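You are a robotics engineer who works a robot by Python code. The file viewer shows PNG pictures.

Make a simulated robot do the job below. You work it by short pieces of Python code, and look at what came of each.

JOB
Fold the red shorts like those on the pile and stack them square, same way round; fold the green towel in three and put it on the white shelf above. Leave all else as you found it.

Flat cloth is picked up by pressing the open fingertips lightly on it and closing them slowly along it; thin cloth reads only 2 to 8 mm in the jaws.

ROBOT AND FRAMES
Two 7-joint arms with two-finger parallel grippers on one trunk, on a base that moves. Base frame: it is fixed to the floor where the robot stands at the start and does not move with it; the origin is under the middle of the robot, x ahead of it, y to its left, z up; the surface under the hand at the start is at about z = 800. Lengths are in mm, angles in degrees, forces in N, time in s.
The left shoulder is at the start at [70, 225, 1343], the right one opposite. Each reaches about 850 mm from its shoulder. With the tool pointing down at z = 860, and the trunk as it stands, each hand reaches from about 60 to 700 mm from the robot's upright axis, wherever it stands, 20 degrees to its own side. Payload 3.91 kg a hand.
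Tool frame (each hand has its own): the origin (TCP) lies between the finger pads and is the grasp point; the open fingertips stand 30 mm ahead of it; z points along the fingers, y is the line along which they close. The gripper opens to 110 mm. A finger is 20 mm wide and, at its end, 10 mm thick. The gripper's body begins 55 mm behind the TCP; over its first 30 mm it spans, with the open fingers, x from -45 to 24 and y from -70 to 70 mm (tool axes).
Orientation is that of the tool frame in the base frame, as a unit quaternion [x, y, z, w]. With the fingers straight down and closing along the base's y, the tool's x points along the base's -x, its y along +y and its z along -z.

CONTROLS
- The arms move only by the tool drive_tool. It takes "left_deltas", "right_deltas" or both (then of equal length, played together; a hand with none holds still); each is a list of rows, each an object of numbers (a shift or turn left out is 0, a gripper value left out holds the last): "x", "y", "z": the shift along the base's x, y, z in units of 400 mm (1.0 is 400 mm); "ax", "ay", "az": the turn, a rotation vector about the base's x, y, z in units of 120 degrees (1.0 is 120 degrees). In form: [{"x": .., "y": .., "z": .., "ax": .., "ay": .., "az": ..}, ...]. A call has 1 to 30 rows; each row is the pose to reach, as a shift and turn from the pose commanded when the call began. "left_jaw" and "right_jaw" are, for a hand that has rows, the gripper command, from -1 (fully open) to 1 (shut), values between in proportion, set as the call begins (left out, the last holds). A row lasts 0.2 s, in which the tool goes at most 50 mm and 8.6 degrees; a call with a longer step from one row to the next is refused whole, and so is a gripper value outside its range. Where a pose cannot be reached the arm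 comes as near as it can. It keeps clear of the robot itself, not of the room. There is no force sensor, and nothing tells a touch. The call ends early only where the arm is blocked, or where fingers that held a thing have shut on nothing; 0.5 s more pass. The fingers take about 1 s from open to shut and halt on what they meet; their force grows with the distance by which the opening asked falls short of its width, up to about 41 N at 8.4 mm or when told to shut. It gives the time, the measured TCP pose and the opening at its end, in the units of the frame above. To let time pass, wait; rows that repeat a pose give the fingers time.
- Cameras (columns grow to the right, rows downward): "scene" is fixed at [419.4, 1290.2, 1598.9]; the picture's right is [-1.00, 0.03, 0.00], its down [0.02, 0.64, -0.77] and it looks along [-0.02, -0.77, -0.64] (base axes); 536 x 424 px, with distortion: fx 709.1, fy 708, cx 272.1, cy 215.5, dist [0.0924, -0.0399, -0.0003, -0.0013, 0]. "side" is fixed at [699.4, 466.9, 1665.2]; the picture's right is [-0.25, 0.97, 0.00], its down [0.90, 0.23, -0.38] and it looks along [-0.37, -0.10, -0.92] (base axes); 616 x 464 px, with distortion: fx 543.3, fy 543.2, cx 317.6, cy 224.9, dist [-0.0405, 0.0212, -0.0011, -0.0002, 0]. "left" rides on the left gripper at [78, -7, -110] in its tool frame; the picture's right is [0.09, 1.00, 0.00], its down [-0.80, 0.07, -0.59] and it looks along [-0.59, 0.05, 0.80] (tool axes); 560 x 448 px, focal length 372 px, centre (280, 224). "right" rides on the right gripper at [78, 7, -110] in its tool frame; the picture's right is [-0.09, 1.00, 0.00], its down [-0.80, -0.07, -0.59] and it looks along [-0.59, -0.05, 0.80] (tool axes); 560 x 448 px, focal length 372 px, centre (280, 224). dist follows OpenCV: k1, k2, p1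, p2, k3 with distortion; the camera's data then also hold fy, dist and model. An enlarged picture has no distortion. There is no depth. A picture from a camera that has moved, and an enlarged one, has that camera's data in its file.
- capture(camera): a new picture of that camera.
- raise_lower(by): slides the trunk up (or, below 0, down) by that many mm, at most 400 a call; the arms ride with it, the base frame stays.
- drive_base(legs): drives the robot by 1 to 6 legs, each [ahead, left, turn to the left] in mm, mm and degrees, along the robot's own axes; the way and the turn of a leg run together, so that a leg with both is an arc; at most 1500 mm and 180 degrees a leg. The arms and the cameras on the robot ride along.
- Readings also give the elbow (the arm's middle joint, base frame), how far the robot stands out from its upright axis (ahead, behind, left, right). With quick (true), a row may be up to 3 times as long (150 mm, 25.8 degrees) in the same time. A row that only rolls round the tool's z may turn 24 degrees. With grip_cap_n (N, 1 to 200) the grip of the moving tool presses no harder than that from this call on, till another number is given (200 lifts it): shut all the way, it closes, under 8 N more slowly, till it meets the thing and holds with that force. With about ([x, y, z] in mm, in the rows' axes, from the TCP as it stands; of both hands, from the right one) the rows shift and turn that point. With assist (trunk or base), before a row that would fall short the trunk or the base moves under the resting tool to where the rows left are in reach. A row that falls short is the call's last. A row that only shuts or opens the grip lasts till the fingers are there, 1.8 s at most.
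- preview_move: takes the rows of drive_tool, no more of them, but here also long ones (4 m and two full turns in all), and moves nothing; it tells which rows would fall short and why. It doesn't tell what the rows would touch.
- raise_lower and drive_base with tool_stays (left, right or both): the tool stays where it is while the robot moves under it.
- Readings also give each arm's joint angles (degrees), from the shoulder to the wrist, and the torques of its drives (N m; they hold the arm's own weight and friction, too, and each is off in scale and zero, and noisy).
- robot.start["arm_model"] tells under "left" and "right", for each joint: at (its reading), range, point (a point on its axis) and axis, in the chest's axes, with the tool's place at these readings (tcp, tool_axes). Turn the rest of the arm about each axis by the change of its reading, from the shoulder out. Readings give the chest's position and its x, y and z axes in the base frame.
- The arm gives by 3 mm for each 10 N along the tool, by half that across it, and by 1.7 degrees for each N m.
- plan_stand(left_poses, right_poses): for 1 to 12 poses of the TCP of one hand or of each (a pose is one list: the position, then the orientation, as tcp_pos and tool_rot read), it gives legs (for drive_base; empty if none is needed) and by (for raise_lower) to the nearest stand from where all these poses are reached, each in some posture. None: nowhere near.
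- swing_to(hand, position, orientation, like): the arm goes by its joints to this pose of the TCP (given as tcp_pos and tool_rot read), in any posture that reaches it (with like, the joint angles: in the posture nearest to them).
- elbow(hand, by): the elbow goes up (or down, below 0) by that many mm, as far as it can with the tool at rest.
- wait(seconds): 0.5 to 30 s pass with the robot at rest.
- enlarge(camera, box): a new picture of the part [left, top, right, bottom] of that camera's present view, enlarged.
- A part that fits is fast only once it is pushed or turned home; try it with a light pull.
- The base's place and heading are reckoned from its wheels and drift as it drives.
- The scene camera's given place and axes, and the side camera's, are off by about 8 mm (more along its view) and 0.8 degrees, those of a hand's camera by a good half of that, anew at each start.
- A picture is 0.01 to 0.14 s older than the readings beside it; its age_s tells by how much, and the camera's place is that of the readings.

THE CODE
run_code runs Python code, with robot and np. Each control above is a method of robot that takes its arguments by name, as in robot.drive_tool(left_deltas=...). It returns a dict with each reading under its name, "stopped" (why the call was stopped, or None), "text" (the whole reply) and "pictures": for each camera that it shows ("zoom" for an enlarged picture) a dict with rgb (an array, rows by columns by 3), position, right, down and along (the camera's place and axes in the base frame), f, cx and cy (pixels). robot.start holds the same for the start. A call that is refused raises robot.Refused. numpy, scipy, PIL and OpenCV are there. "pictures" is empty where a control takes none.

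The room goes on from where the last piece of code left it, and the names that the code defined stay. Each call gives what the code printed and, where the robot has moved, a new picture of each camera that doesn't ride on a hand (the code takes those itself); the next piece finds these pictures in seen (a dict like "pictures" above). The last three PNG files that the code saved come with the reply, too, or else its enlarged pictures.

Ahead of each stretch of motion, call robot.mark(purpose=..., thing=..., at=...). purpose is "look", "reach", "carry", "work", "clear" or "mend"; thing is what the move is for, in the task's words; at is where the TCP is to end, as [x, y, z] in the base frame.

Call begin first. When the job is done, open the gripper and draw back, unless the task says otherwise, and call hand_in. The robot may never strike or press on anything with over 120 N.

Request:
begin()

```text
The code runs in /workdir/runs/start0.
clock: 0.0
left_tcp_pos: [304.9, 415.5, 971.2]
left_tool_rot: [0.001, 1.0, -0.001, 0.0]
left_grip_width: 110.0
left_joint angles: [-11.6, 106.9, -23.6, 121.7, -51.1, -3.0, 118.7]
left_joint torques: [6.11, 11.57, 5.32, -0.04, -0.12, 0.05, 0.0]
left_elbow: [104.0, 514.0, 1417.0]
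right_tcp_pos: [374.6, 18.3, 981.3]
right_tool_rot: [0.001, 1.0, 0.0, -0.002]
right_grip_width: 110.0
right_joint angles: [4.8, -2.8, -39.3, 108.2, 2.4, -113.7, 37.3]
right_joint torques: [8.89, -6.36, 0.1, 7.77, 0.05, -0.03, 0.07]
right_elbow: [110.0, -197.0, 1046.0]
trunk travel left (down, up): [-838.0, 102.0]
robot x, y, heading: [-1.5, 1.9, 0.0]
stands out: [430.0, 260.0, 590.0, 290.0]
chest position: [3.4, 2.9, 1342.6]
chest axes: [[1.0, 0.0, -0.0025], [0.0, 1.0, -0.0021], [0.0025, 0.0021, 1.0]]
at 0 s; pictures: scene, side
```

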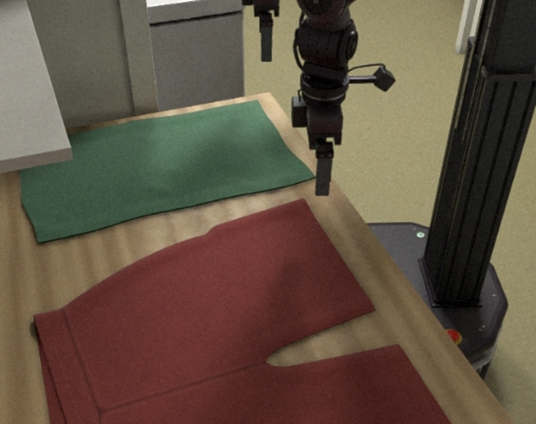

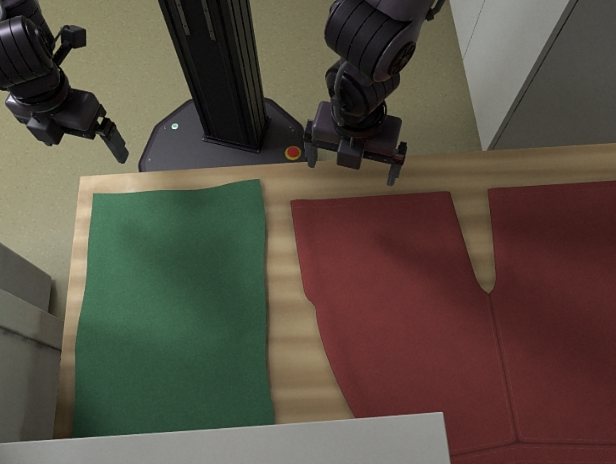

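```python
from PIL import Image
import json
print(robot.start.keys())
P={}
for c in ['left','right','scene','side']:
    r=robot.capture(camera=c)
    p=r['pictures'][c]; P[c]=p
    print(c,{k:v for k,v in p.items() if k!='rgb'})
for c in ['left','right']:
    Image.fromarray(P[c]['rgb']).resize((1120,896),Image.LANCZOS).save(c+'.png')
print(robot.start['arm_model'])
```

```text
dict_keys(['stopped', 'text', 'clock', 'left_tcp_pos', 'left_tool_rot', 'left_grip_width', 'left_joint angles', 'left_joint torques', 'left_elbow', 'right_tcp_pos', 'right_tool_rot', 'right_grip_width', 'right_joint angles', 'right_joint torques', 'right_elbow', 'trunk travel left (down, up)', 'robot x, y, heading', 'stands out', 'chest position', 'chest axes', 'pictures', 'arm_model'])
left {'position': array([ 226.6,  407.9, 1081.4]), 'right': array([-0.0865,  0.9962, -0.0026]), 'down': array([0.8011, 0.0712, 0.5943]), 'along': array([ 0.5923,  0.0493, -0.8043]), 'f': 372.5, 'cx': 280.0, 'cy': 224.0, 'age_s': 0.09}
right {'position': array([ 297.3,   25.7, 1091.5]), 'right': array([ 0.0892,  0.996 , -0.001 ]), 'down': array([ 0.8023, -0.0712,  0.5927]), 'along': array([ 0.5902, -0.0537, -0.8054]), 'f': 372.5, 'cx': 280.0, 'cy': 224.0, 'age_s': 0.101}
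scene {'position': array([ 419.4, 1290.2, 1598.9]), 'right': array([-0.9996,  0.0298,  0.    ]), 'down': array([ 0.0191,  0.641 , -0.7673]), 'along': array([-0.0229, -0.767 , -0.6413]), 'f': 709.1, 'cx': 272.1, 'cy': 215.5, 'fy': 708.0, 'dist': array([ 0.0924, -0.0399, -0.0003, -0.0013,  0.    ]), 'model': 'radial', 'age_s': 0.079}
side {'position': array([ 699.4,  466.9, 1665.2]), 'right': array([-0.251,  0.968,  0.   ]), 'down': array([ 0.8951,  0.2321, -0.3807]), 'along': array([-0.3685, -0.0955, -0.9247]), 'f': 543.3, 'cx': 317.6, 'cy': 224.9, 'fy': 543.2, 'dist': array([-0.0405,  0.0212, -0.0011, -0.0002,  0.    ]), 'model': 'radial', 'age_s': 0.1}
{'left': {'at': [-11.59, 106.95, -23.59, 121.7, -51.12, -2.98, 118.73], 'range': [[-66.0, 170.0], [-23.0, 147.0], [-147.0, 147.0], [2.0, 144.0], [-84.0, 84.0], [-115.0, 115.0], [-172.0, 172.0]], 'point': [[66.6, 152.1, 0.7], [66.6, 222.1, 0.8], [71.8, 308.2, 26.7], [100.4, 511.3, 76.0], [300.8, 414.2, -103.0], [299.2, 410.9, -177.9], [299.4, 411.1, -232.9]], 'axis': [[0.0, -1.0, -0.0021], [0.9801, 0.0004, -0.1985], [-0.0579, -0.956, -0.2878], [-0.5662, 0.2688, -0.7792], [-0.4813, -0.8752, 0.0478], [-0.8763, 0.4818, -0.0027], [-0.0044, -0.0024, 1.0]], 'slides': [False, False, False, False, False, False, False], 'tcp': [300.0, 411.4, -367.9], 'tool_axes': [[-1.0, 0.0012, -0.0044], [0.0012, 1.0, 0.0024], [0.0044, 0.0024, -1.0]]}, 'right': {'at': [4.8, -2.85, -39.31, 108.17, 2.36, -113.65, 37.28], 'range': [[-66.0, 170.0], [-23.0, 147.0], [-147.0, 147.0], [2.0, 144.0], [-84.0, 84.0], [-115.0, 115.0], [-172.0, 172.0]], 'point': [[66.6, -157.9, 0.0], [66.6, -227.9, -0.1], [74.4, -223.2, -89.7], [107.8, -199.7, -296.6], [314.6, -28.1, -199.6], [369.3, 13.3, -169.2], [369.4, 13.6, -224.2]], 'axis': [[0.0, -1.0, -0.0021], [-0.9963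, 0.0002, -0.0863], [0.0861, 0.0518, -0.9949], [0.6344, -0.7729, 0.0147], [0.3214, 0.2464, -0.9143], [0.6049, -0.7963, -0.002], [0.0021, 0.0041, -1.0]], 'slides': [False, False, False, False, False, False, False], 'tcp': [369.7, 14.1, -359.2], 'tool_axes': [[-1.0, 0.001, -0.0021], [0.001, 1.0, 0.0041], [0.0021, 0.0041, -1.0]]}}
at 0 s; pictures: left.png, right.png
```

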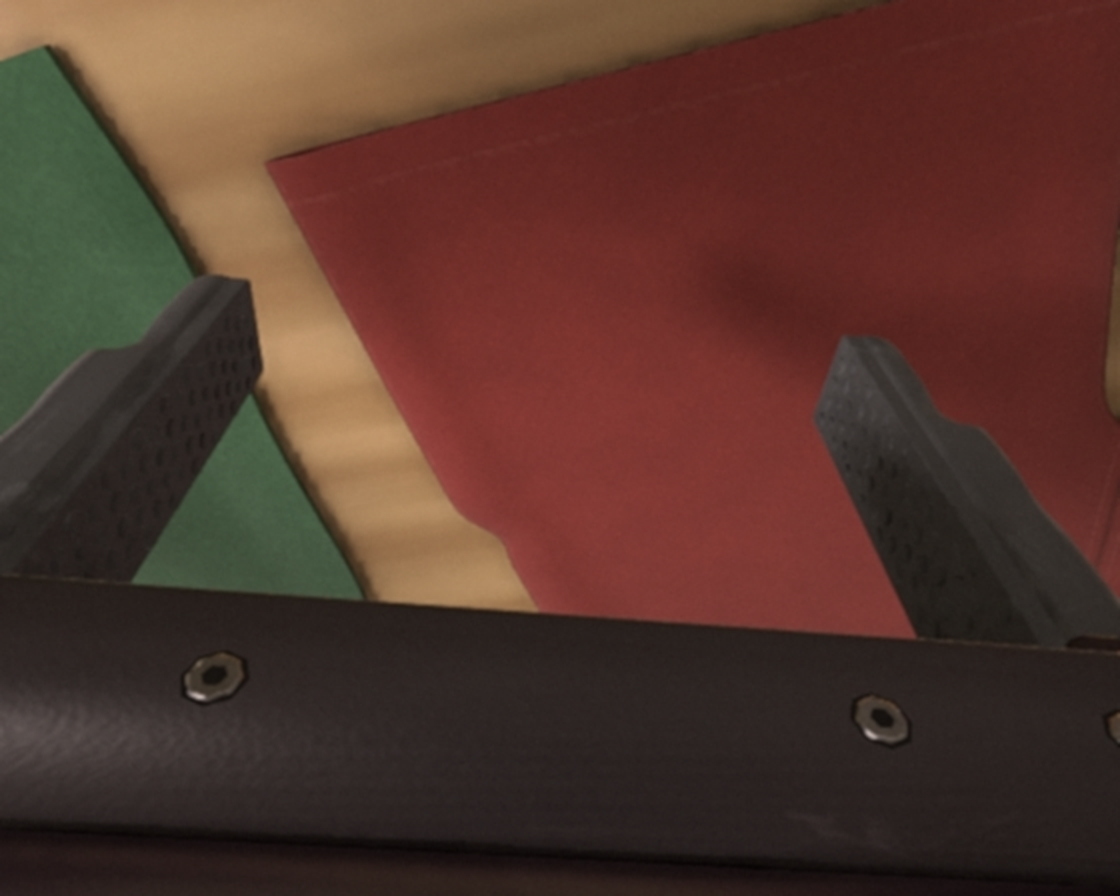

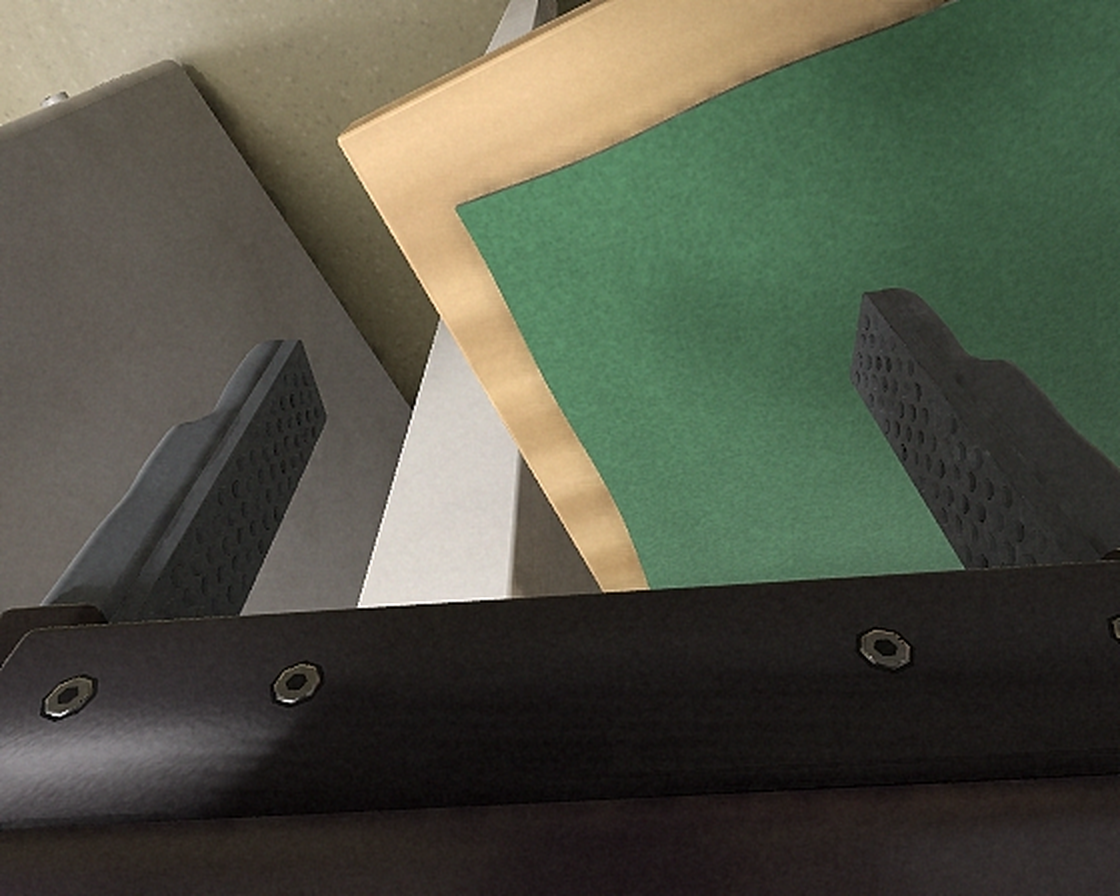

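```python
import cv2
from scipy.spatial.transform import Rotation as Rot
def proj(p,X):
    X=np.asarray(X,float); d=X-p['position']
    z=d@p['along']; x=(d@p['right'])/z; y=(d@p['down'])/z
    if 'dist' in p and p['dist'] is not None:
        k1,k2,p1,p2,k3=p['dist']; r2=x*x+y*y
        s=1+k1*r2+k2*r2*r2+k3*r2**3
        x,y=x*s+2*p1*x*y+p2*(r2+2*x*x), y*s+p1*(r2+2*y*y)+2*p2*x*y
        bad=r2>1.5
    else: bad=False
    u=p['f']*x+p['cx']; v=p.get('fy',p['f'])*y+p['cy']
    u=np.where((z<=0)|bad,-1e4,u)
    return np.stack([u,v],-1)
def ray(p,u,v):
    if 'dist' in p and p['dist'] is not None:
        K=np.array([[p['f'],0,p['cx']],[0,p.get('fy',p['f']),p['cy']],[0,0,1]])
        x,y=cv2.undistortPoints(np.array([[[u,v]]],float),K,np.array(p['dist'],float))[0,0]
    else:
        x=(u-p['cx'])/p['f']; y=(v-p['cy'])/p['f']
    d=p['along']+x*p['right']+y*p['down']
    return d/np.linalg.norm(d)
def hit(p,u,v,z=800):
    d=ray(p,u,v); t=(z-p['position'][2])/d[2]
    return p['position']+t*d
def tri(obs):
    A=np.zeros((3,3));b=np.zeros(3)
    for p,u,v in obs:
        d=ray(p,u,v);M=np.eye(3)-np.outer(d,d);A+=M;b+=M@p['position']
    X=np.linalg.solve(A,b)
    return X,[np.round(proj(p,X)-[u,v],1).tolist() for p,u,v in obs]
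def ortho(p,z=800,xr=(100,1000),yr=(-200,1300),s=0.8,grid=100):
    # up=+x, left=+y
    xs=np.arange(xr[1],xr[0],-1/s); ys=np.arange(yr[1],yr[0],-1/s)
    X,Y=np.meshgrid(xs,ys,indexing='ij')
    uv=proj(p,np.stack([X,Y,np.full_like(X,z)],-1)).astype(np.float32)
    im=cv2.remap(p['rgb'],uv[...,0],uv[...,1],cv2.INTER_CUBIC).copy()
    if grid:
        ov=im.copy()
        for x in range(int(np.ceil(xr[0]/grid))*grid,xr[1],grid):
            r=int(round((xr[1]-x)*s)); cv2.line(ov,(0,r),(im.shape[1],r),(255,255,255),1); cv2.putText(im,str(x),(2,r-2),0,0.4,(255,255,0),1);cv2.putText(ov,str(x),(2,r-2),0,0.4,(255,255,0),1)
        for y in range(int(np.ceil(yr[0]/grid))*grid,yr[1],grid):
            c=int(round((yr[1]-y)*s)); cv2.line(ov,(c,0),(c,im.shape[0]),(255,255,255),1); cv2.putText(im,str(y),(c+2,12),0,0.4,(255,255,0),1);cv2.putText(ov,str(y),(c+2,12),0,0.4,(255,255,0),1)
        im=cv2.addWeighted(im,0.75,ov,0.25,0)
    return im
def save(im,n,k=1):
    I=Image.fromarray(im)
    if k!=1: I=I.resize((int(I.width*k),int(I.height*k)),Image.LANCZOS)
    I.save(n+'.png')
save(ortho(P['scene']),'o1'); save(ortho(P['side']),'o2')
save(P['scene']['rgb'],'sc',2.2)
```

```text
at 0 s; pictures: o1.png, o2.png, sc.png
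```

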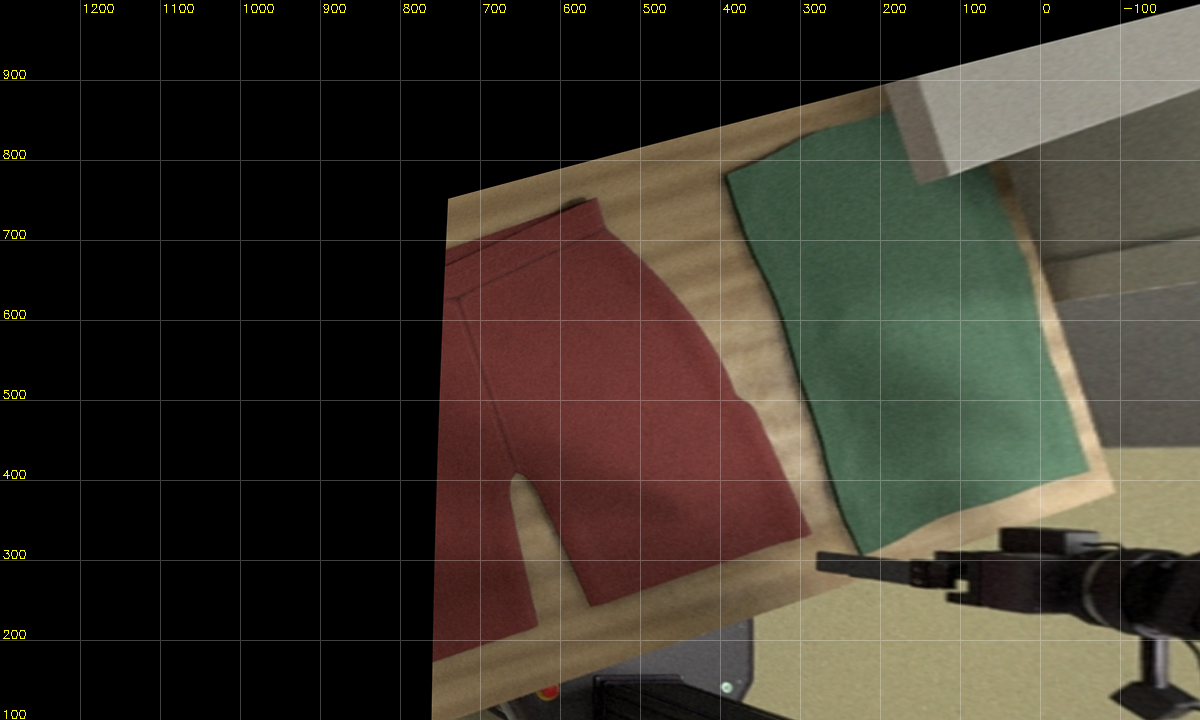

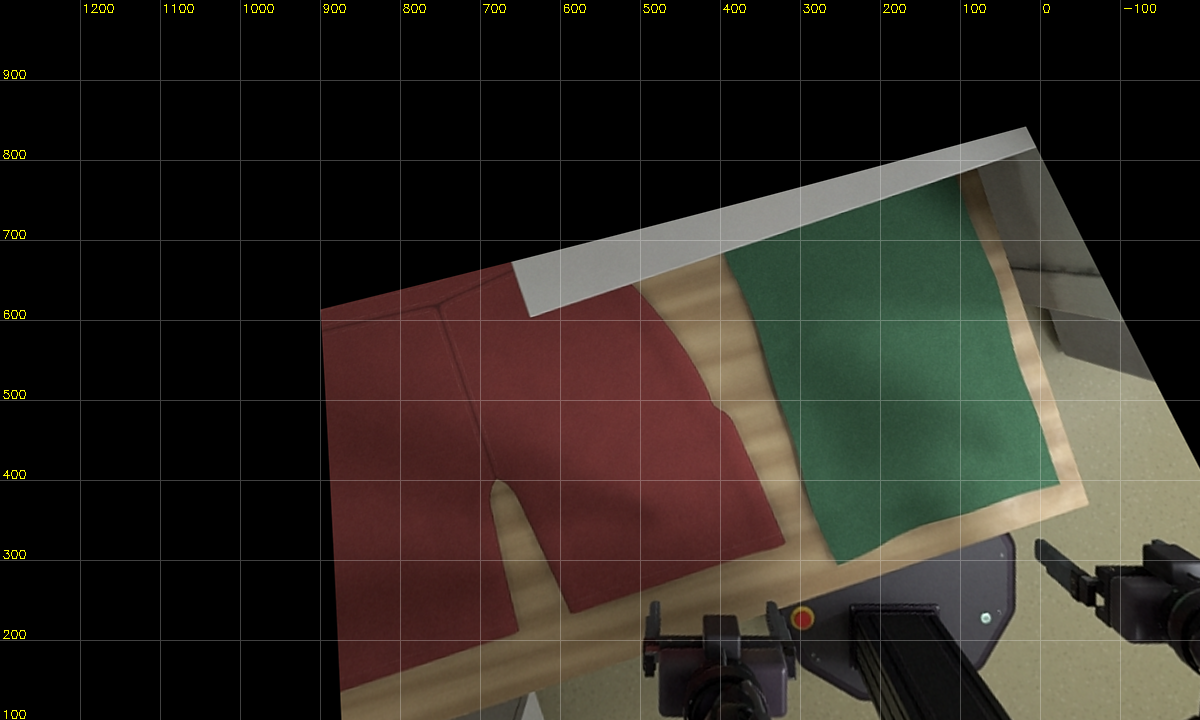

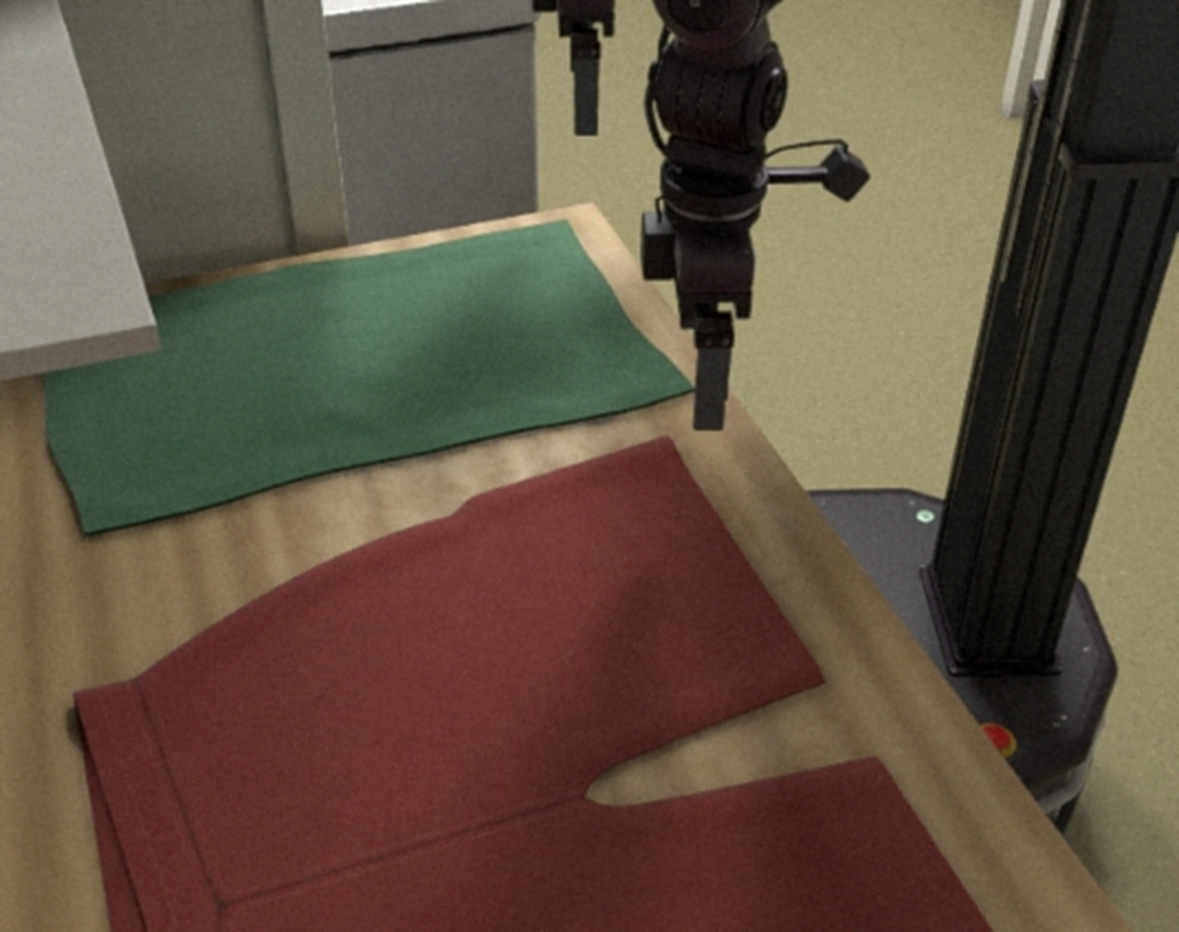

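```python
def crop(p,box,k=6,step=10):
    l,t,r,b=box
    im=cv2.resize(p['rgb'][t:b,l:r],None,fx=k,fy=k,interpolation=cv2.INTER_CUBIC).copy()
    for u in range((l//step+1)*step,r,step):
        x=int((u-l+0.5)*k); cv2.line(im,(x,0),(x,6),(255,255,0),1)
        if u%(2*step)==0: cv2.putText(im,str(u),(x-12,18),0,0.4,(255,255,0),1)
    for v in range((t//step+1)*step,b,step):
        y=int((v-t+0.5)*k); cv2.line(im,(0,y),(6,y),(255,255,0),1)
        if v%(2*step)==0: cv2.putText(im,str(v),(8,y+4),0,0.4,(255,255,0),1)
    return im
S,D,L,R=P['scene'],P['side'],P['left'],P['right']
feat={'shR':[(S,304.3,198.3),(D,290.5,200),(L,133,79.7)],
'twNL':[(S,315.5,176.5),(D,260,179),(L,23.3,22.3)],
'twNR':[(S,257.5,100),(D,93,193),(R,228,103.3)],
'tab':[(S,269,92.5),(D,80,177),(R,169,68.7)],
'shelf':[(S,71,147.5),(D,443,412)],
'hemRin':[(S,374.5,309.5),(D,450,191)],
'hemLin':[(S,399,344),(D,488.5,187.5)],
'crotch':[(S,266.5,361.5),(D,488.5,293)],
'waistmid':[(S,99,411),(D,518,441)]}
for k,v in feat.items():
    X,e=tri(v); print(k,X.round(1),e,[hit(*o).round(0)[:2] for o in v])
z1=robot.enlarge(camera='side',box=[400,0,616,200])
z2=robot.enlarge(camera='scene',box=[0,0,220,200])
z3=robot.enlarge(camera='scene',box=[0,250,220,424])
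```

```text
shR [322.6 313.1 811.2] [[6.0, 3.8], [-4.2, -2.7], [5.9, 19.3]] [array([331., 288.]), array([321., 320.]), array([313., 307.])]
twNL [295.3 249.3 811.9] [[7.2, 3.3], [-4.3, -3.6], [13.0, 27.9]] [array([306., 223.]), array([295., 256.]), array([281., 239.])]
twNR [399.2 -21.9 813.3] [[5.7, 3.4], [-2.6, -1.2], [2.6, 17.1]] [array([411., -59.]), array([396., -24.]), array([390., -24.])]
tab [373.1 -60.6 808.9] [[5.9, 3.2], [-2.7, -1.9], [4.9, 20.1]] [array([385., -90.]), array([372., -60.]), array([361., -63.])]
shelf [ 638.5  576.4 1113.9] [[-0.3, 0.1], [-0.0, -0.4]] [array([780., 114.]), array([604., 639.])]
hemRin [247.8 584.8 826.3] [[0.4, -0.3], [0.0, 0.4]] [array([243., 561.]), array([233., 588.])]
hemLin [223.  648.7 824.6] [[0.2, -0.1], [0.0, 0.2]] [array([217., 628.]), array([209., 654.])]
crotch [409.1 674.1 824. ] [[-0.4, 0.2], [-0.0, -0.4]] [array([408., 655.]), array([401., 680.])]
waistmid [621.1 746.4 827.2] [[0.7, -0.2], [0.2, 0.6]] [array([629., 727.]), array([618., 755.])]
at 0 s; pictures: 006_zoom.png, 007_zoom.png, 008_zoom.png
```

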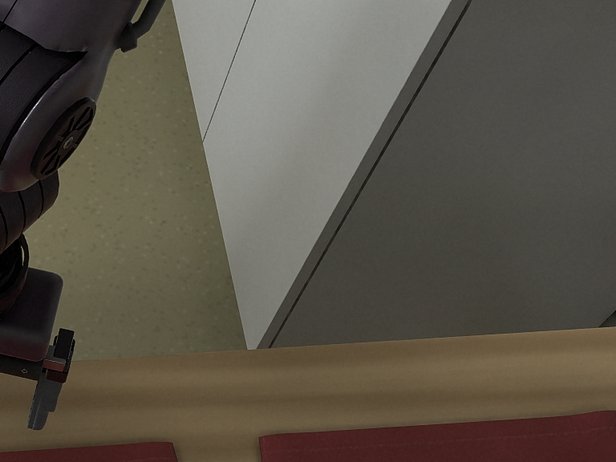

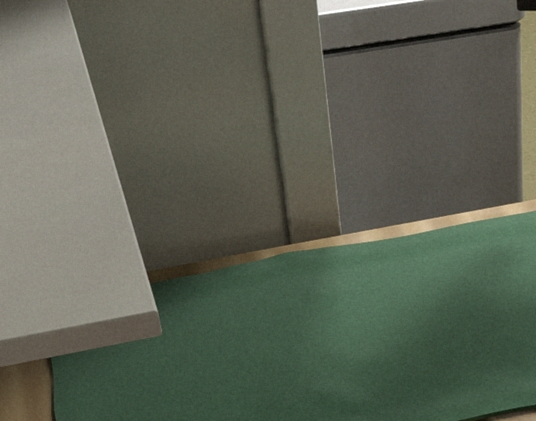

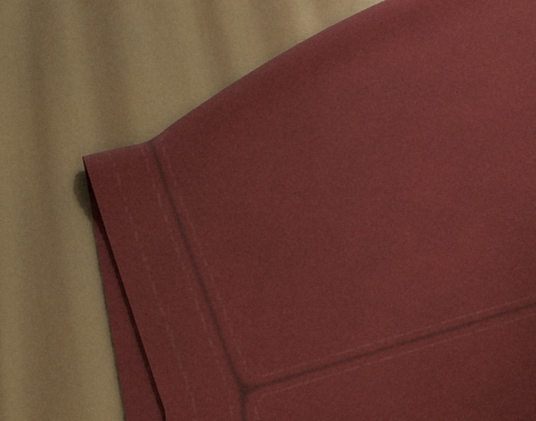

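```python
for uv in [(448,0),(460,0),(471,49),(486,122),(483,150)]:
    print(uv,hit(D,*uv,z=0).round(0), hit(D,*uv,z=100).round(0))
for uv in [(575,0),(490,150),(616,110),(616,0)]:
    print(uv,[hit(D,*uv,z=z).round(0) for z in (0,400,800)])
save(crop(D,(290,90,420,200),8),'a'); save(crop(D,(70,90,160,210),8),'b'); save(crop(S,(240,0,350,210),5),'c')
def toolR(q): return Rot.from_quat(q).as_matrix()
st=robot.start
for h in ['left','right']:
    Rm=toolR(st[h+'_tool_rot']); t=np.array(st[h+'_tcp_pos'])
    for sy in (-1,1):
        X=t+Rm@np.array([0,sy*60,30])
        print(h,sy,X.round(0),proj(S,X).round(1),proj(D,X).round(1),proj(P[h],X).round(1))
```

```text
(448, 0) [-1045.   558.     0.] [-940.  552.  100.]
(460, 0) [-1057.   605.     0.] [-952.  597.  100.]
(471, 49) [-821.  683.    0.] [-730.  670.  100.]
(486, 122) [-506.  783.   -0.] [-434.  764.  100.]
(483, 150) [-387.  788.    0.] [-322.  769.  100.]
(575, 0) [array([-1180.,  1058.,     0.]), array([-728.,  916.,  400.]), array([-277.,  774.,  800.])]
(490, 150) [array([-394.,  812.,    0.]), array([-131.,  729.,  400.]), array([132., 646., 800.])]
(616, 110) [array([-681., 1242.,    0.]), array([-349., 1056.,  400.]), array([-18., 870., 800.])]
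(616, 0) [array([-1224.,  1221.,     0.]), array([-762., 1040.,  400.]), array([-300.,  859.,  800.])]
left -1 [305. 355. 941.] [326.  155.4] [311.8 156.8] [140.3 166. ]
left 1 [305. 475. 941.] [333.  202.2] [389.1 174.6] [419.4 187.9]
right -1 [374. -42. 951.] [274.7  38.4] [ 50.6 135.6] [141.8 186.1]
right 1 [375.  78. 951.] [276.6  67.2] [122.6 152.6] [422.2 164.6]
at 0 s; pictures: a.png, b.png, c.png
```

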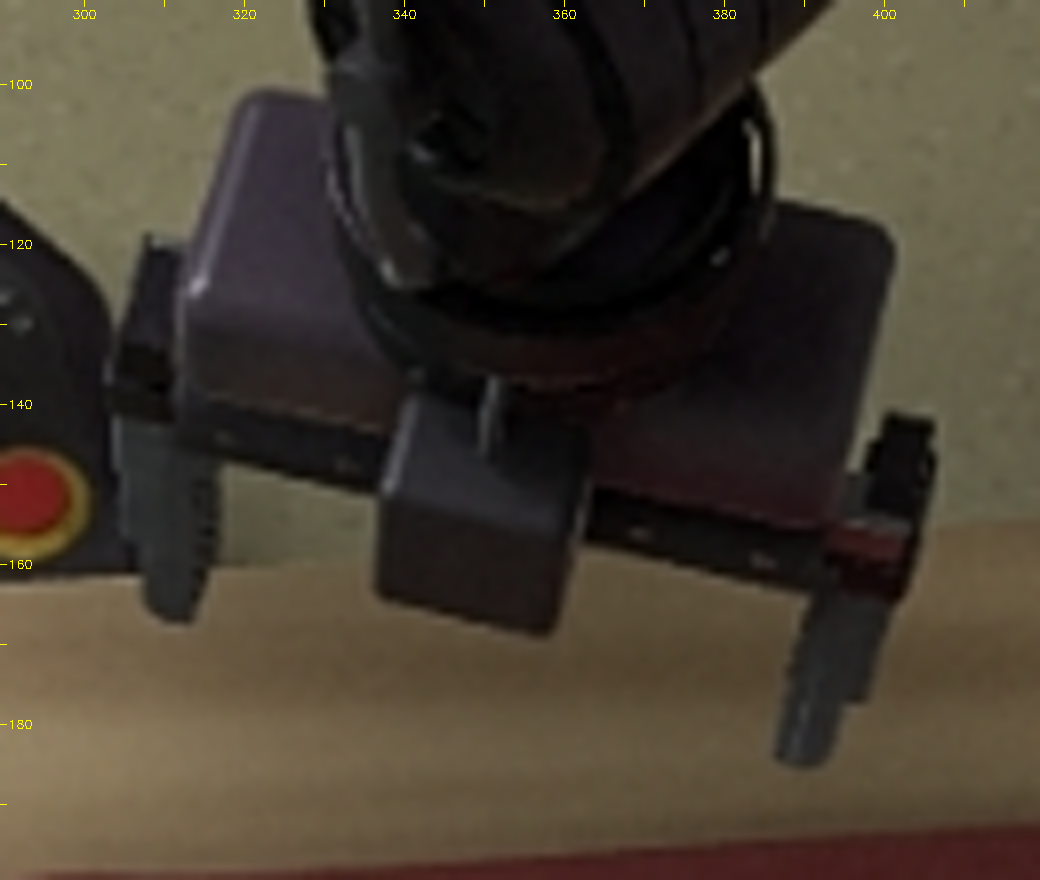

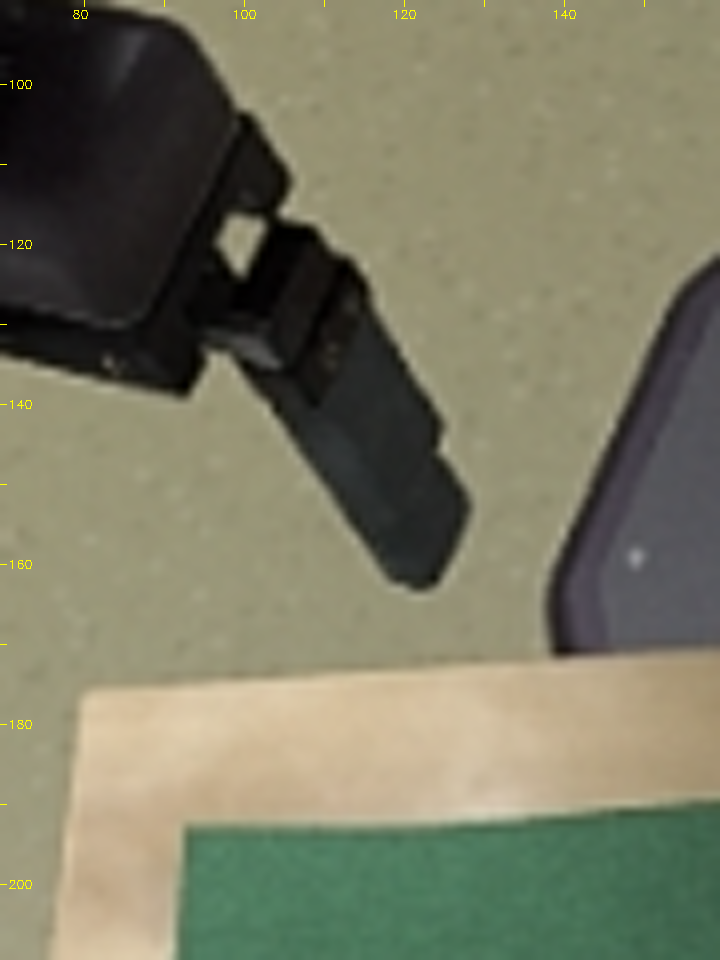

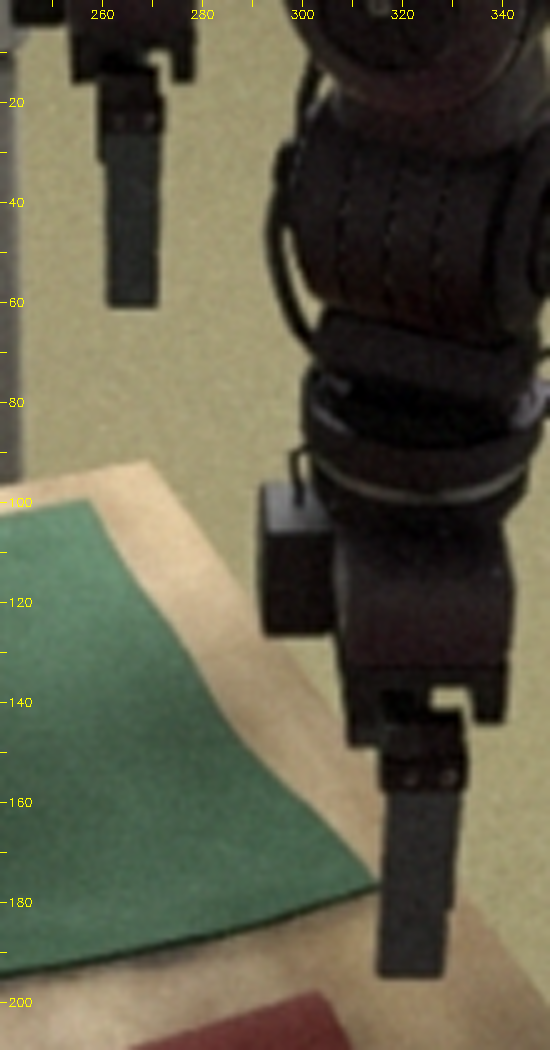

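```python
from scipy.optimize import least_squares
def tp(h,loc,st=robot.start): return np.array(st[h+'_tcp_pos'])+toolR(st[h+'_tool_rot'])@np.array(loc,float)
def corr(p,c):
    # c: 3 shift, 3 rot (deg) in camera axes
    B=np.stack([p['right'],p['down'],p['along']],1); B2=B@Rot.from_rotvec(np.radians(c[3:])).as_matrix()
    q=dict(p); q['position']=p['position']+B@c[:3]; q['right'],q['down'],q['along']=B2.T
    return q
known=[('side',D,tp('left',[-10,60,30]),(389.7,185.3),1),('side',D,tp('left',[-10,-60,30]),(310.7,167.3),1),('side',D,tp('right',[-10,60,30]),(121,162.5),1),
('scene',S,tp('left',[0,64,30]),(321.5,195),1),('scene',S,tp('right',[0,64,30]),(266,61),1),
('left',L,tp('left',[10,-55,30]),(124,140.3),2),('left',L,tp('left',[-10,-55,30]),(131,186),2),('left',L,tp('left',[10,55,30]),(422,168.3),2),('left',L,tp('left',[-10,55,30]),(407,207),2),
('right',R,tp('right',[10,-55,30]),(150,170),2),('right',R,tp('right',[-10,-55,30]),(163,207),2),('right',R,tp('right',[10,55,30]),(431.5,146),2),('right',R,tp('right',[-10,55,30]),(424.5,189),2)]
for n,p,X,uv,s in known: print(n,proj(p,X).round(1),uv)
cams=['scene','side','left','right']
def nm(p): return [c for c in cams if P[c] is p][0]
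feat['tab']=[(S,269.3,92),(D,80,175.7),(R,169,68.7)]
feat['twNR']=[(S,257.5,99.6),(D,92.6,192.9),(R,228,103.3)]
fk=list(feat)
def res(x):
    C={c:x[6*i:6*i+6] for i,c in enumerate(cams)}; r=[]
    for c in cams:
        r+=list(C[c]/(np.array([5,5,8,.5,.5,.5]) if c in('scene','side') else np.array([3,3,4,.3,.3,.3])))
    for n,p,X,uv,s in known: r+=list((proj(corr(p,C[n]),X)-uv)/s)
    zt=x[24]
    for i,k in enumerate(fk):
        X=x[25+3*i:28+3*i]
        for p,u,v in feat[k]: r+=list((proj(corr(p,C[nm(p)]),X)-[u,v])/0.8)
        if k!='shelf': r.append((X[2]-zt-(0 if k=='tab' else 4))/2)
    return np.array(r)
x0=np.concatenate([np.zeros(24),[800]]+[tri(feat[k])[0] for k in fk])
sol=least_squares(res,x0); x=sol.x
print(sol.cost,x[:24].reshape(4,6).round(2),x[24])
for i,k in enumerate(fk): print(k,x[25+3*i:28+3*i].round(1))
print(sol.fun[24:].round(1))
CAL={c:x[6*i:6*i+6] for i,c in enumerate(cams)}
```

```text
side [387.7 180.4] (389.7, 185.3)
side [310.1 162.4] (310.7, 167.3)
side [120.1 158.2] (121, 162.5)
scene [333.2 203.9] (321.5, 195)
scene [276.7  68.2] (266, 61)
left [149.5 144.9] (124, 140.3)
left [155.  187.4] (131, 186)
left [415.2 166.6] (422, 168.3)
left [401.7 206.1] (407, 207)
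right [146.1 164.7] (150, 170)
right [159.5 204.4] (163, 207)
right [413.  143.4] (431.5, 146)
right [407.3 186.1] (424.5, 189)
24.540889749873088 [[ 6.800e-01  6.960e+00 -8.940e+00 -3.500e-01  8.500e-01 -2.400e-01]
 [-1.590e+00 -4.830e+00  3.360e+00  1.900e-01 -1.000e-02 -6.000e-02]
 [ 3.260e+00 -1.730e+00  1.562e+01  0.000e+00  8.000e-02 -2.300e-01]
 [-3.950e+00 -2.300e+00  7.270e+00  1.000e-02 -9.000e-02  3.000e-02]] 798.8046411254504
shR [315.  317.  804.2]
twNL [286.6 251.7 802.2]
twNR [389.1 -26.8 802.5]
tab [361.6 -66.  798.1]
shelf [ 629.7  576.  1097.8]
hemRin [226.9 583.9 803. ]
hemLin [201.9 649.6 802.4]
crotch [393.1 675.8 802. ]
waistmid [610.8 749.5 804. ]
[-0.5  0.1  0.6 -0.1 -0.4  0.3  0.2  0.2  0.4 -0.1  0.6 -0.2  1.   0.6
 -0.4 -1.5 -0.6  1.   0.1 -1.1  0.4  1.  -0.4 -0.4 -0.5  0.4 -1.1  0.1
  0.4  0.2 -0.1 -0.5  0.7  0.7  0.7 -0.1 -0.8 -0.1  0.4 -0.3  0.  -0.3
  0.2  0.1 -0.  -0.  -0.2  0.4 -0.5 -0.1  0.2  0.1  0.  -0.3 -0.5  0.1
 -0.  -0.4  0.3 -0.1 -0.1  0.3  0.1  0.1 -0.2  0.2  0.1 -0.2 -0.5 -0.
  0.2 -0.7 -0.4  0.6  0.2 -0.3  0.6  0.6]
at 0 s; pictures: none, as the robot has not moved
```

```python
def res2(x):
    r=res(x).copy()
    for i,c in enumerate(cams): r[6*i+2]*=0.45
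    return np.append(r,(x[24]-800)/3)
sol=least_squares(res2,x); x=sol.x; print(x[:24].reshape(4,6).round(2),x[24])
CAL={c:x[6*i:6*i+6] for i,c in enumerate(cams)}
def cap(c): return corr(robot.capture(camera=c)['pictures'][c],CAL[c])
Sc,Dc=corr(S,CAL['scene']),corr(D,CAL['side'])
# table front edge in the side picture
g=D['rgb'].astype(float); rb=g[...,0]-g[...,1]
pts=[]
for u in list(range(85,135,5))+list(range(150,280,10))+list(range(420,612,10)):
    v0=int(176-(u-80)*33/536); col=rb[v0-6:v0+8,u-1:u+2].mean(1); d=np.diff(col); j=d.argmax(); 
    w=np.clip(d[max(j-1,0):j+2],0,None); v=v0-6+0.5+(w*np.arange(max(j-1,0),max(j-1,0)+len(w))).sum()/w.sum()
    pts.append(hit(Dc,u,v,800))
pts=np.array(pts); k=np.polyfit(pts[:,1],pts[:,0],1); TH=-np.degrees(np.arctan(k[0])); print(TH,k,np.std(pts[:,0]-np.polyval(k,pts[:,1])))
RT=Rot.from_euler('z',TH,degrees=True).as_matrix()
def W(a): return np.asarray(a,float)@RT.T   # table -> base
def T(X): return np.asarray(X,float)@RT
def orthoT(p,z=803,ar=(250,1050),br=(-250,1250),s=0.8,grid=100):
    q=dict(p)
    for k in ['position','right','down','along']: q[k]=T(p[k])
    return ortho(q,z,ar,br,s,grid)
def hT(p,u,v,z=803): return T(hit(p,u,v,z)).round(1)
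for i,k in enumerate(fk): print(k,T(x[25+3*i:28+3*i]).round(1))
save(orthoT(Sc,br=(-250,950),s=1),'a');save(orthoT(Dc,br=(-250,950),s=1),'b')
for uv in [(448.5,0),(483,150)]: print(hT(Dc,*uv,z=0))
for z in (0,300,600,900): print(hT(Dc,575,0,z),hT(Dc,490,150,z))
# base outline
for uv in [(138,166),(154,126),(190,100),(266,98),(303,128),(308,160)]: print(hT(Dc,*uv,z=200),hT(Dc,*uv,z=300))
```

```text
[[ 8.000e-01  6.230e+00 -1.205e+01 -4.000e-01  8.400e-01 -2.200e-01]
 [-2.400e+00 -4.710e+00  2.060e+00  1.900e-01  6.000e-02 -5.000e-02]
 [ 3.260e+00 -1.750e+00  1.635e+01  4.000e-02  7.000e-02 -2.300e-01]
 [-3.930e+00 -2.350e+00  7.700e+00  1.000e-02 -9.000e-02  2.000e-02]] 798.9215497063772
18.671756320490864 [-3.37931996e-01  3.40069704e+02] 0.6022292620690568
shR [400.  199.7 804.3]
twNL [352.4 147.1 802.3]
twNR [ 360.1 -149.9  802.5]
tab [ 321.5 -178.2  798.2]
shelf [ 781.7  344.  1098.4]
hemRin [402.  481.3 803. ]
hemLin [399.3 551.7 802.4]
crotch [589.3 515.1 802.1]
waistmid [819.6 515.1 804.1]
[-827.8  867.2    0. ]
[-127.5  872.4    0. ]
[-796.5 1384.5    0. ] [-125.8  897.3    0. ]
[-507.6 1174.1  300. ] [ 42.3 774.6 300. ]
[-218.8  963.6  600. ] [210.3 651.9 600. ]
[ 70.1 753.1 900. ] [378.3 529.2 900. ]
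[ -34.6 -274.   200. ] [  22.8 -240.5  300. ]
[-175.8 -231.3  200. ] [-108.8 -200.7  300. ]
[-266.6 -119.   200. ] [-193.4  -96.1  300. ]
[-256.3  127.1  200. ] [-183.7  133.2  300. ]
[-133.9  239.7  200. ] [-69.7 238.1 300. ]
[-17.8 248.  200. ] [ 38.4 245.9 300. ]
at 0 s; pictures: a.png, b.png
```

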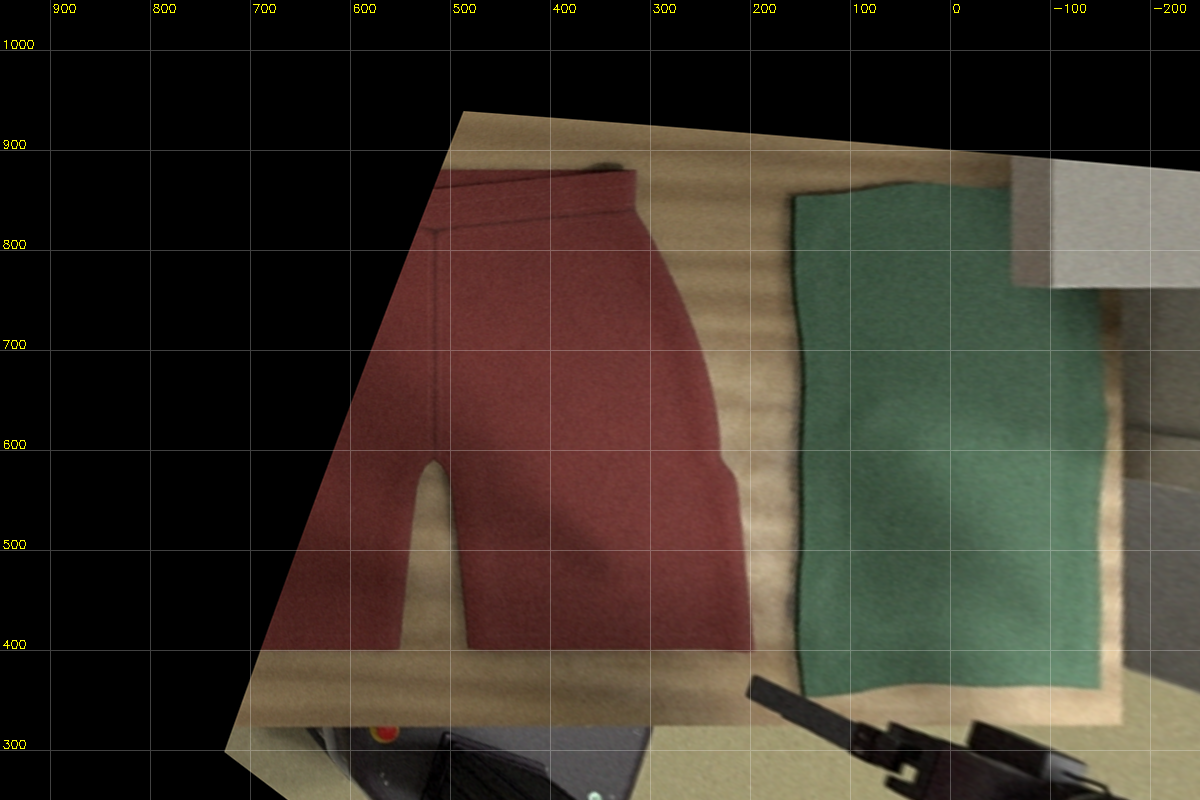

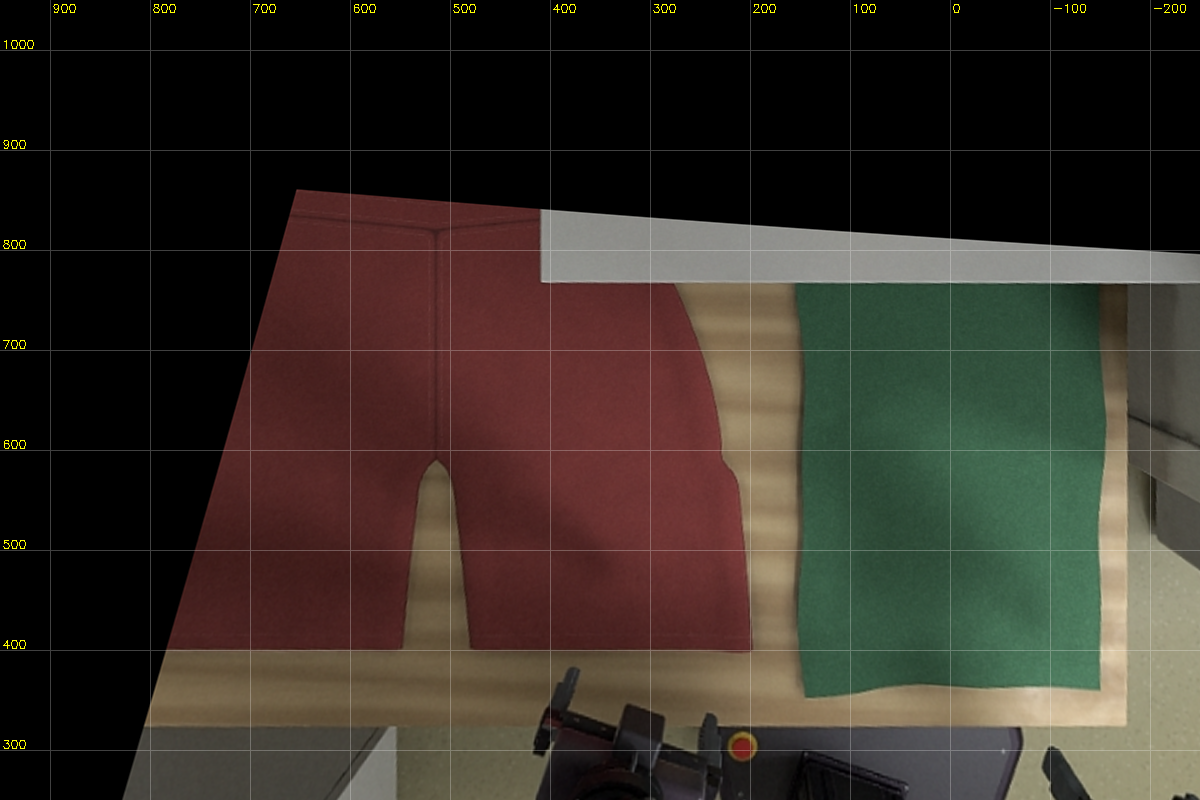

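```python
LAST=dict(robot.start)
def upd(r):
    global LAST
    LAST=r; return r
def show(r=None):
    r=r or LAST
    for h in ['left','right']:
        Rm=RT.T@toolR(r[h+'_tool_rot'])
        print(h,'T',T(r[h+'_tcp_pos']).round(1),'z',Rm[:,2].round(2),'y',Rm[:,1].round(2),'w',r[h+'_grip_width'],'q',r[h+'_joint angles'],'elb',T(r[h+'_elbow']).round(0))
    b=r['robot x, y, heading']; print('base',T([b[0],b[1],0])[:2].round(1),round(b[2]-TH,2),'chest z',r['chest position'][2],'stopped',r['stopped'],'t',r['clock'])
def leg_to(a,b,hd=0):
    x,y,h=LAST['robot x, y, heading']; tgt=W([a,b,0])[:2]; th=np.radians(TH+hd-h)
    d=tgt-[x,y]; ang=-(np.radians(h)+th/2)
    v=np.array([[np.cos(ang),-np.sin(ang)],[np.sin(ang),np.cos(ang)]])@d
    if abs(th)>1e-3: v*= (th/2)/np.sin(th/2)
    return [float(v[0]),float(v[1]),float(np.degrees(th))]
lg=leg_to(0,500); print(lg)
robot.mark(purpose='reach',thing='red shorts',at=W([305,915,971]).tolist())
r=upd(robot.drive_base(legs=[lg])); print(r['text']); show()
pl,pr=cap('left'),cap('right'); save(pl['rgb'],'left',2); save(pr['rgb'],'right',2)
```

```text
[-80.29379424783959, 493.4395743056441, 18.671756320490864]
clock: 3.9
left_tcp_pos: [2.8, 962.2, 970.9]
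left_tool_rot: [-0.157, 0.988, -0.002, -0.001]
left_grip_width: 110.0
left_joint angles: [-11.7, 106.8, -23.4, 121.6, -51.2, -2.9, 118.7]
left_joint torques: [6.42, 11.81, 5.73, 0.45, -0.19, 0.0, -0.01]
left_elbow: [-219.0, 993.0, 1417.0]
right_tcp_pos: [192.3, 606.5, 981.3]
right_tool_rot: [-0.157, 0.988, -0.001, -0.002]
right_grip_width: 110.0
right_joint angles: [4.9, -2.9, -39.3, 108.1, 2.4, -113.7, 37.3]
right_joint torques: [8.38, -5.91, 0.41, 8.04, 0.04, -0.03, 0.03]
right_elbow: [9.0, 319.0, 1046.0]
trunk travel left (down, up): [-838.0, 102.0]
robot x, y, heading: [-158.5, 472.3, 18.4]
stands out: [430.0, 260.0, 590.0, 280.0]
chest position: [-155.8, 476.2, 1342.6]
chest axes: [[0.9504, 0.3109, -0.0025], [-0.3109, 0.9504, -0.0027], [0.0015, 0.0033, 1.0]]
left T [310.7 910.7 970.9] z [-0. -0. -1.] y [ 0.01  1.   -0.  ] w 110.0 q [-11.7, 106.8, -23.4, 121.6, -51.2, -2.9, 118.7] elb [ 110. 1011. 1417.]
right T [376.3 513.  981.3] z [-0. -0. -1.] y [ 0.01  1.   -0.  ] w 110.0 q [4.9, -2.9, -39.3, 108.1, 2.4, -113.7, 37.3] elb [ 111.  299. 1046.]
base [  1.  498.2] -0.27 chest z 1342.6 stopped None t 3.9
at 4 s; pictures: scene, side, left.png, right.png
```

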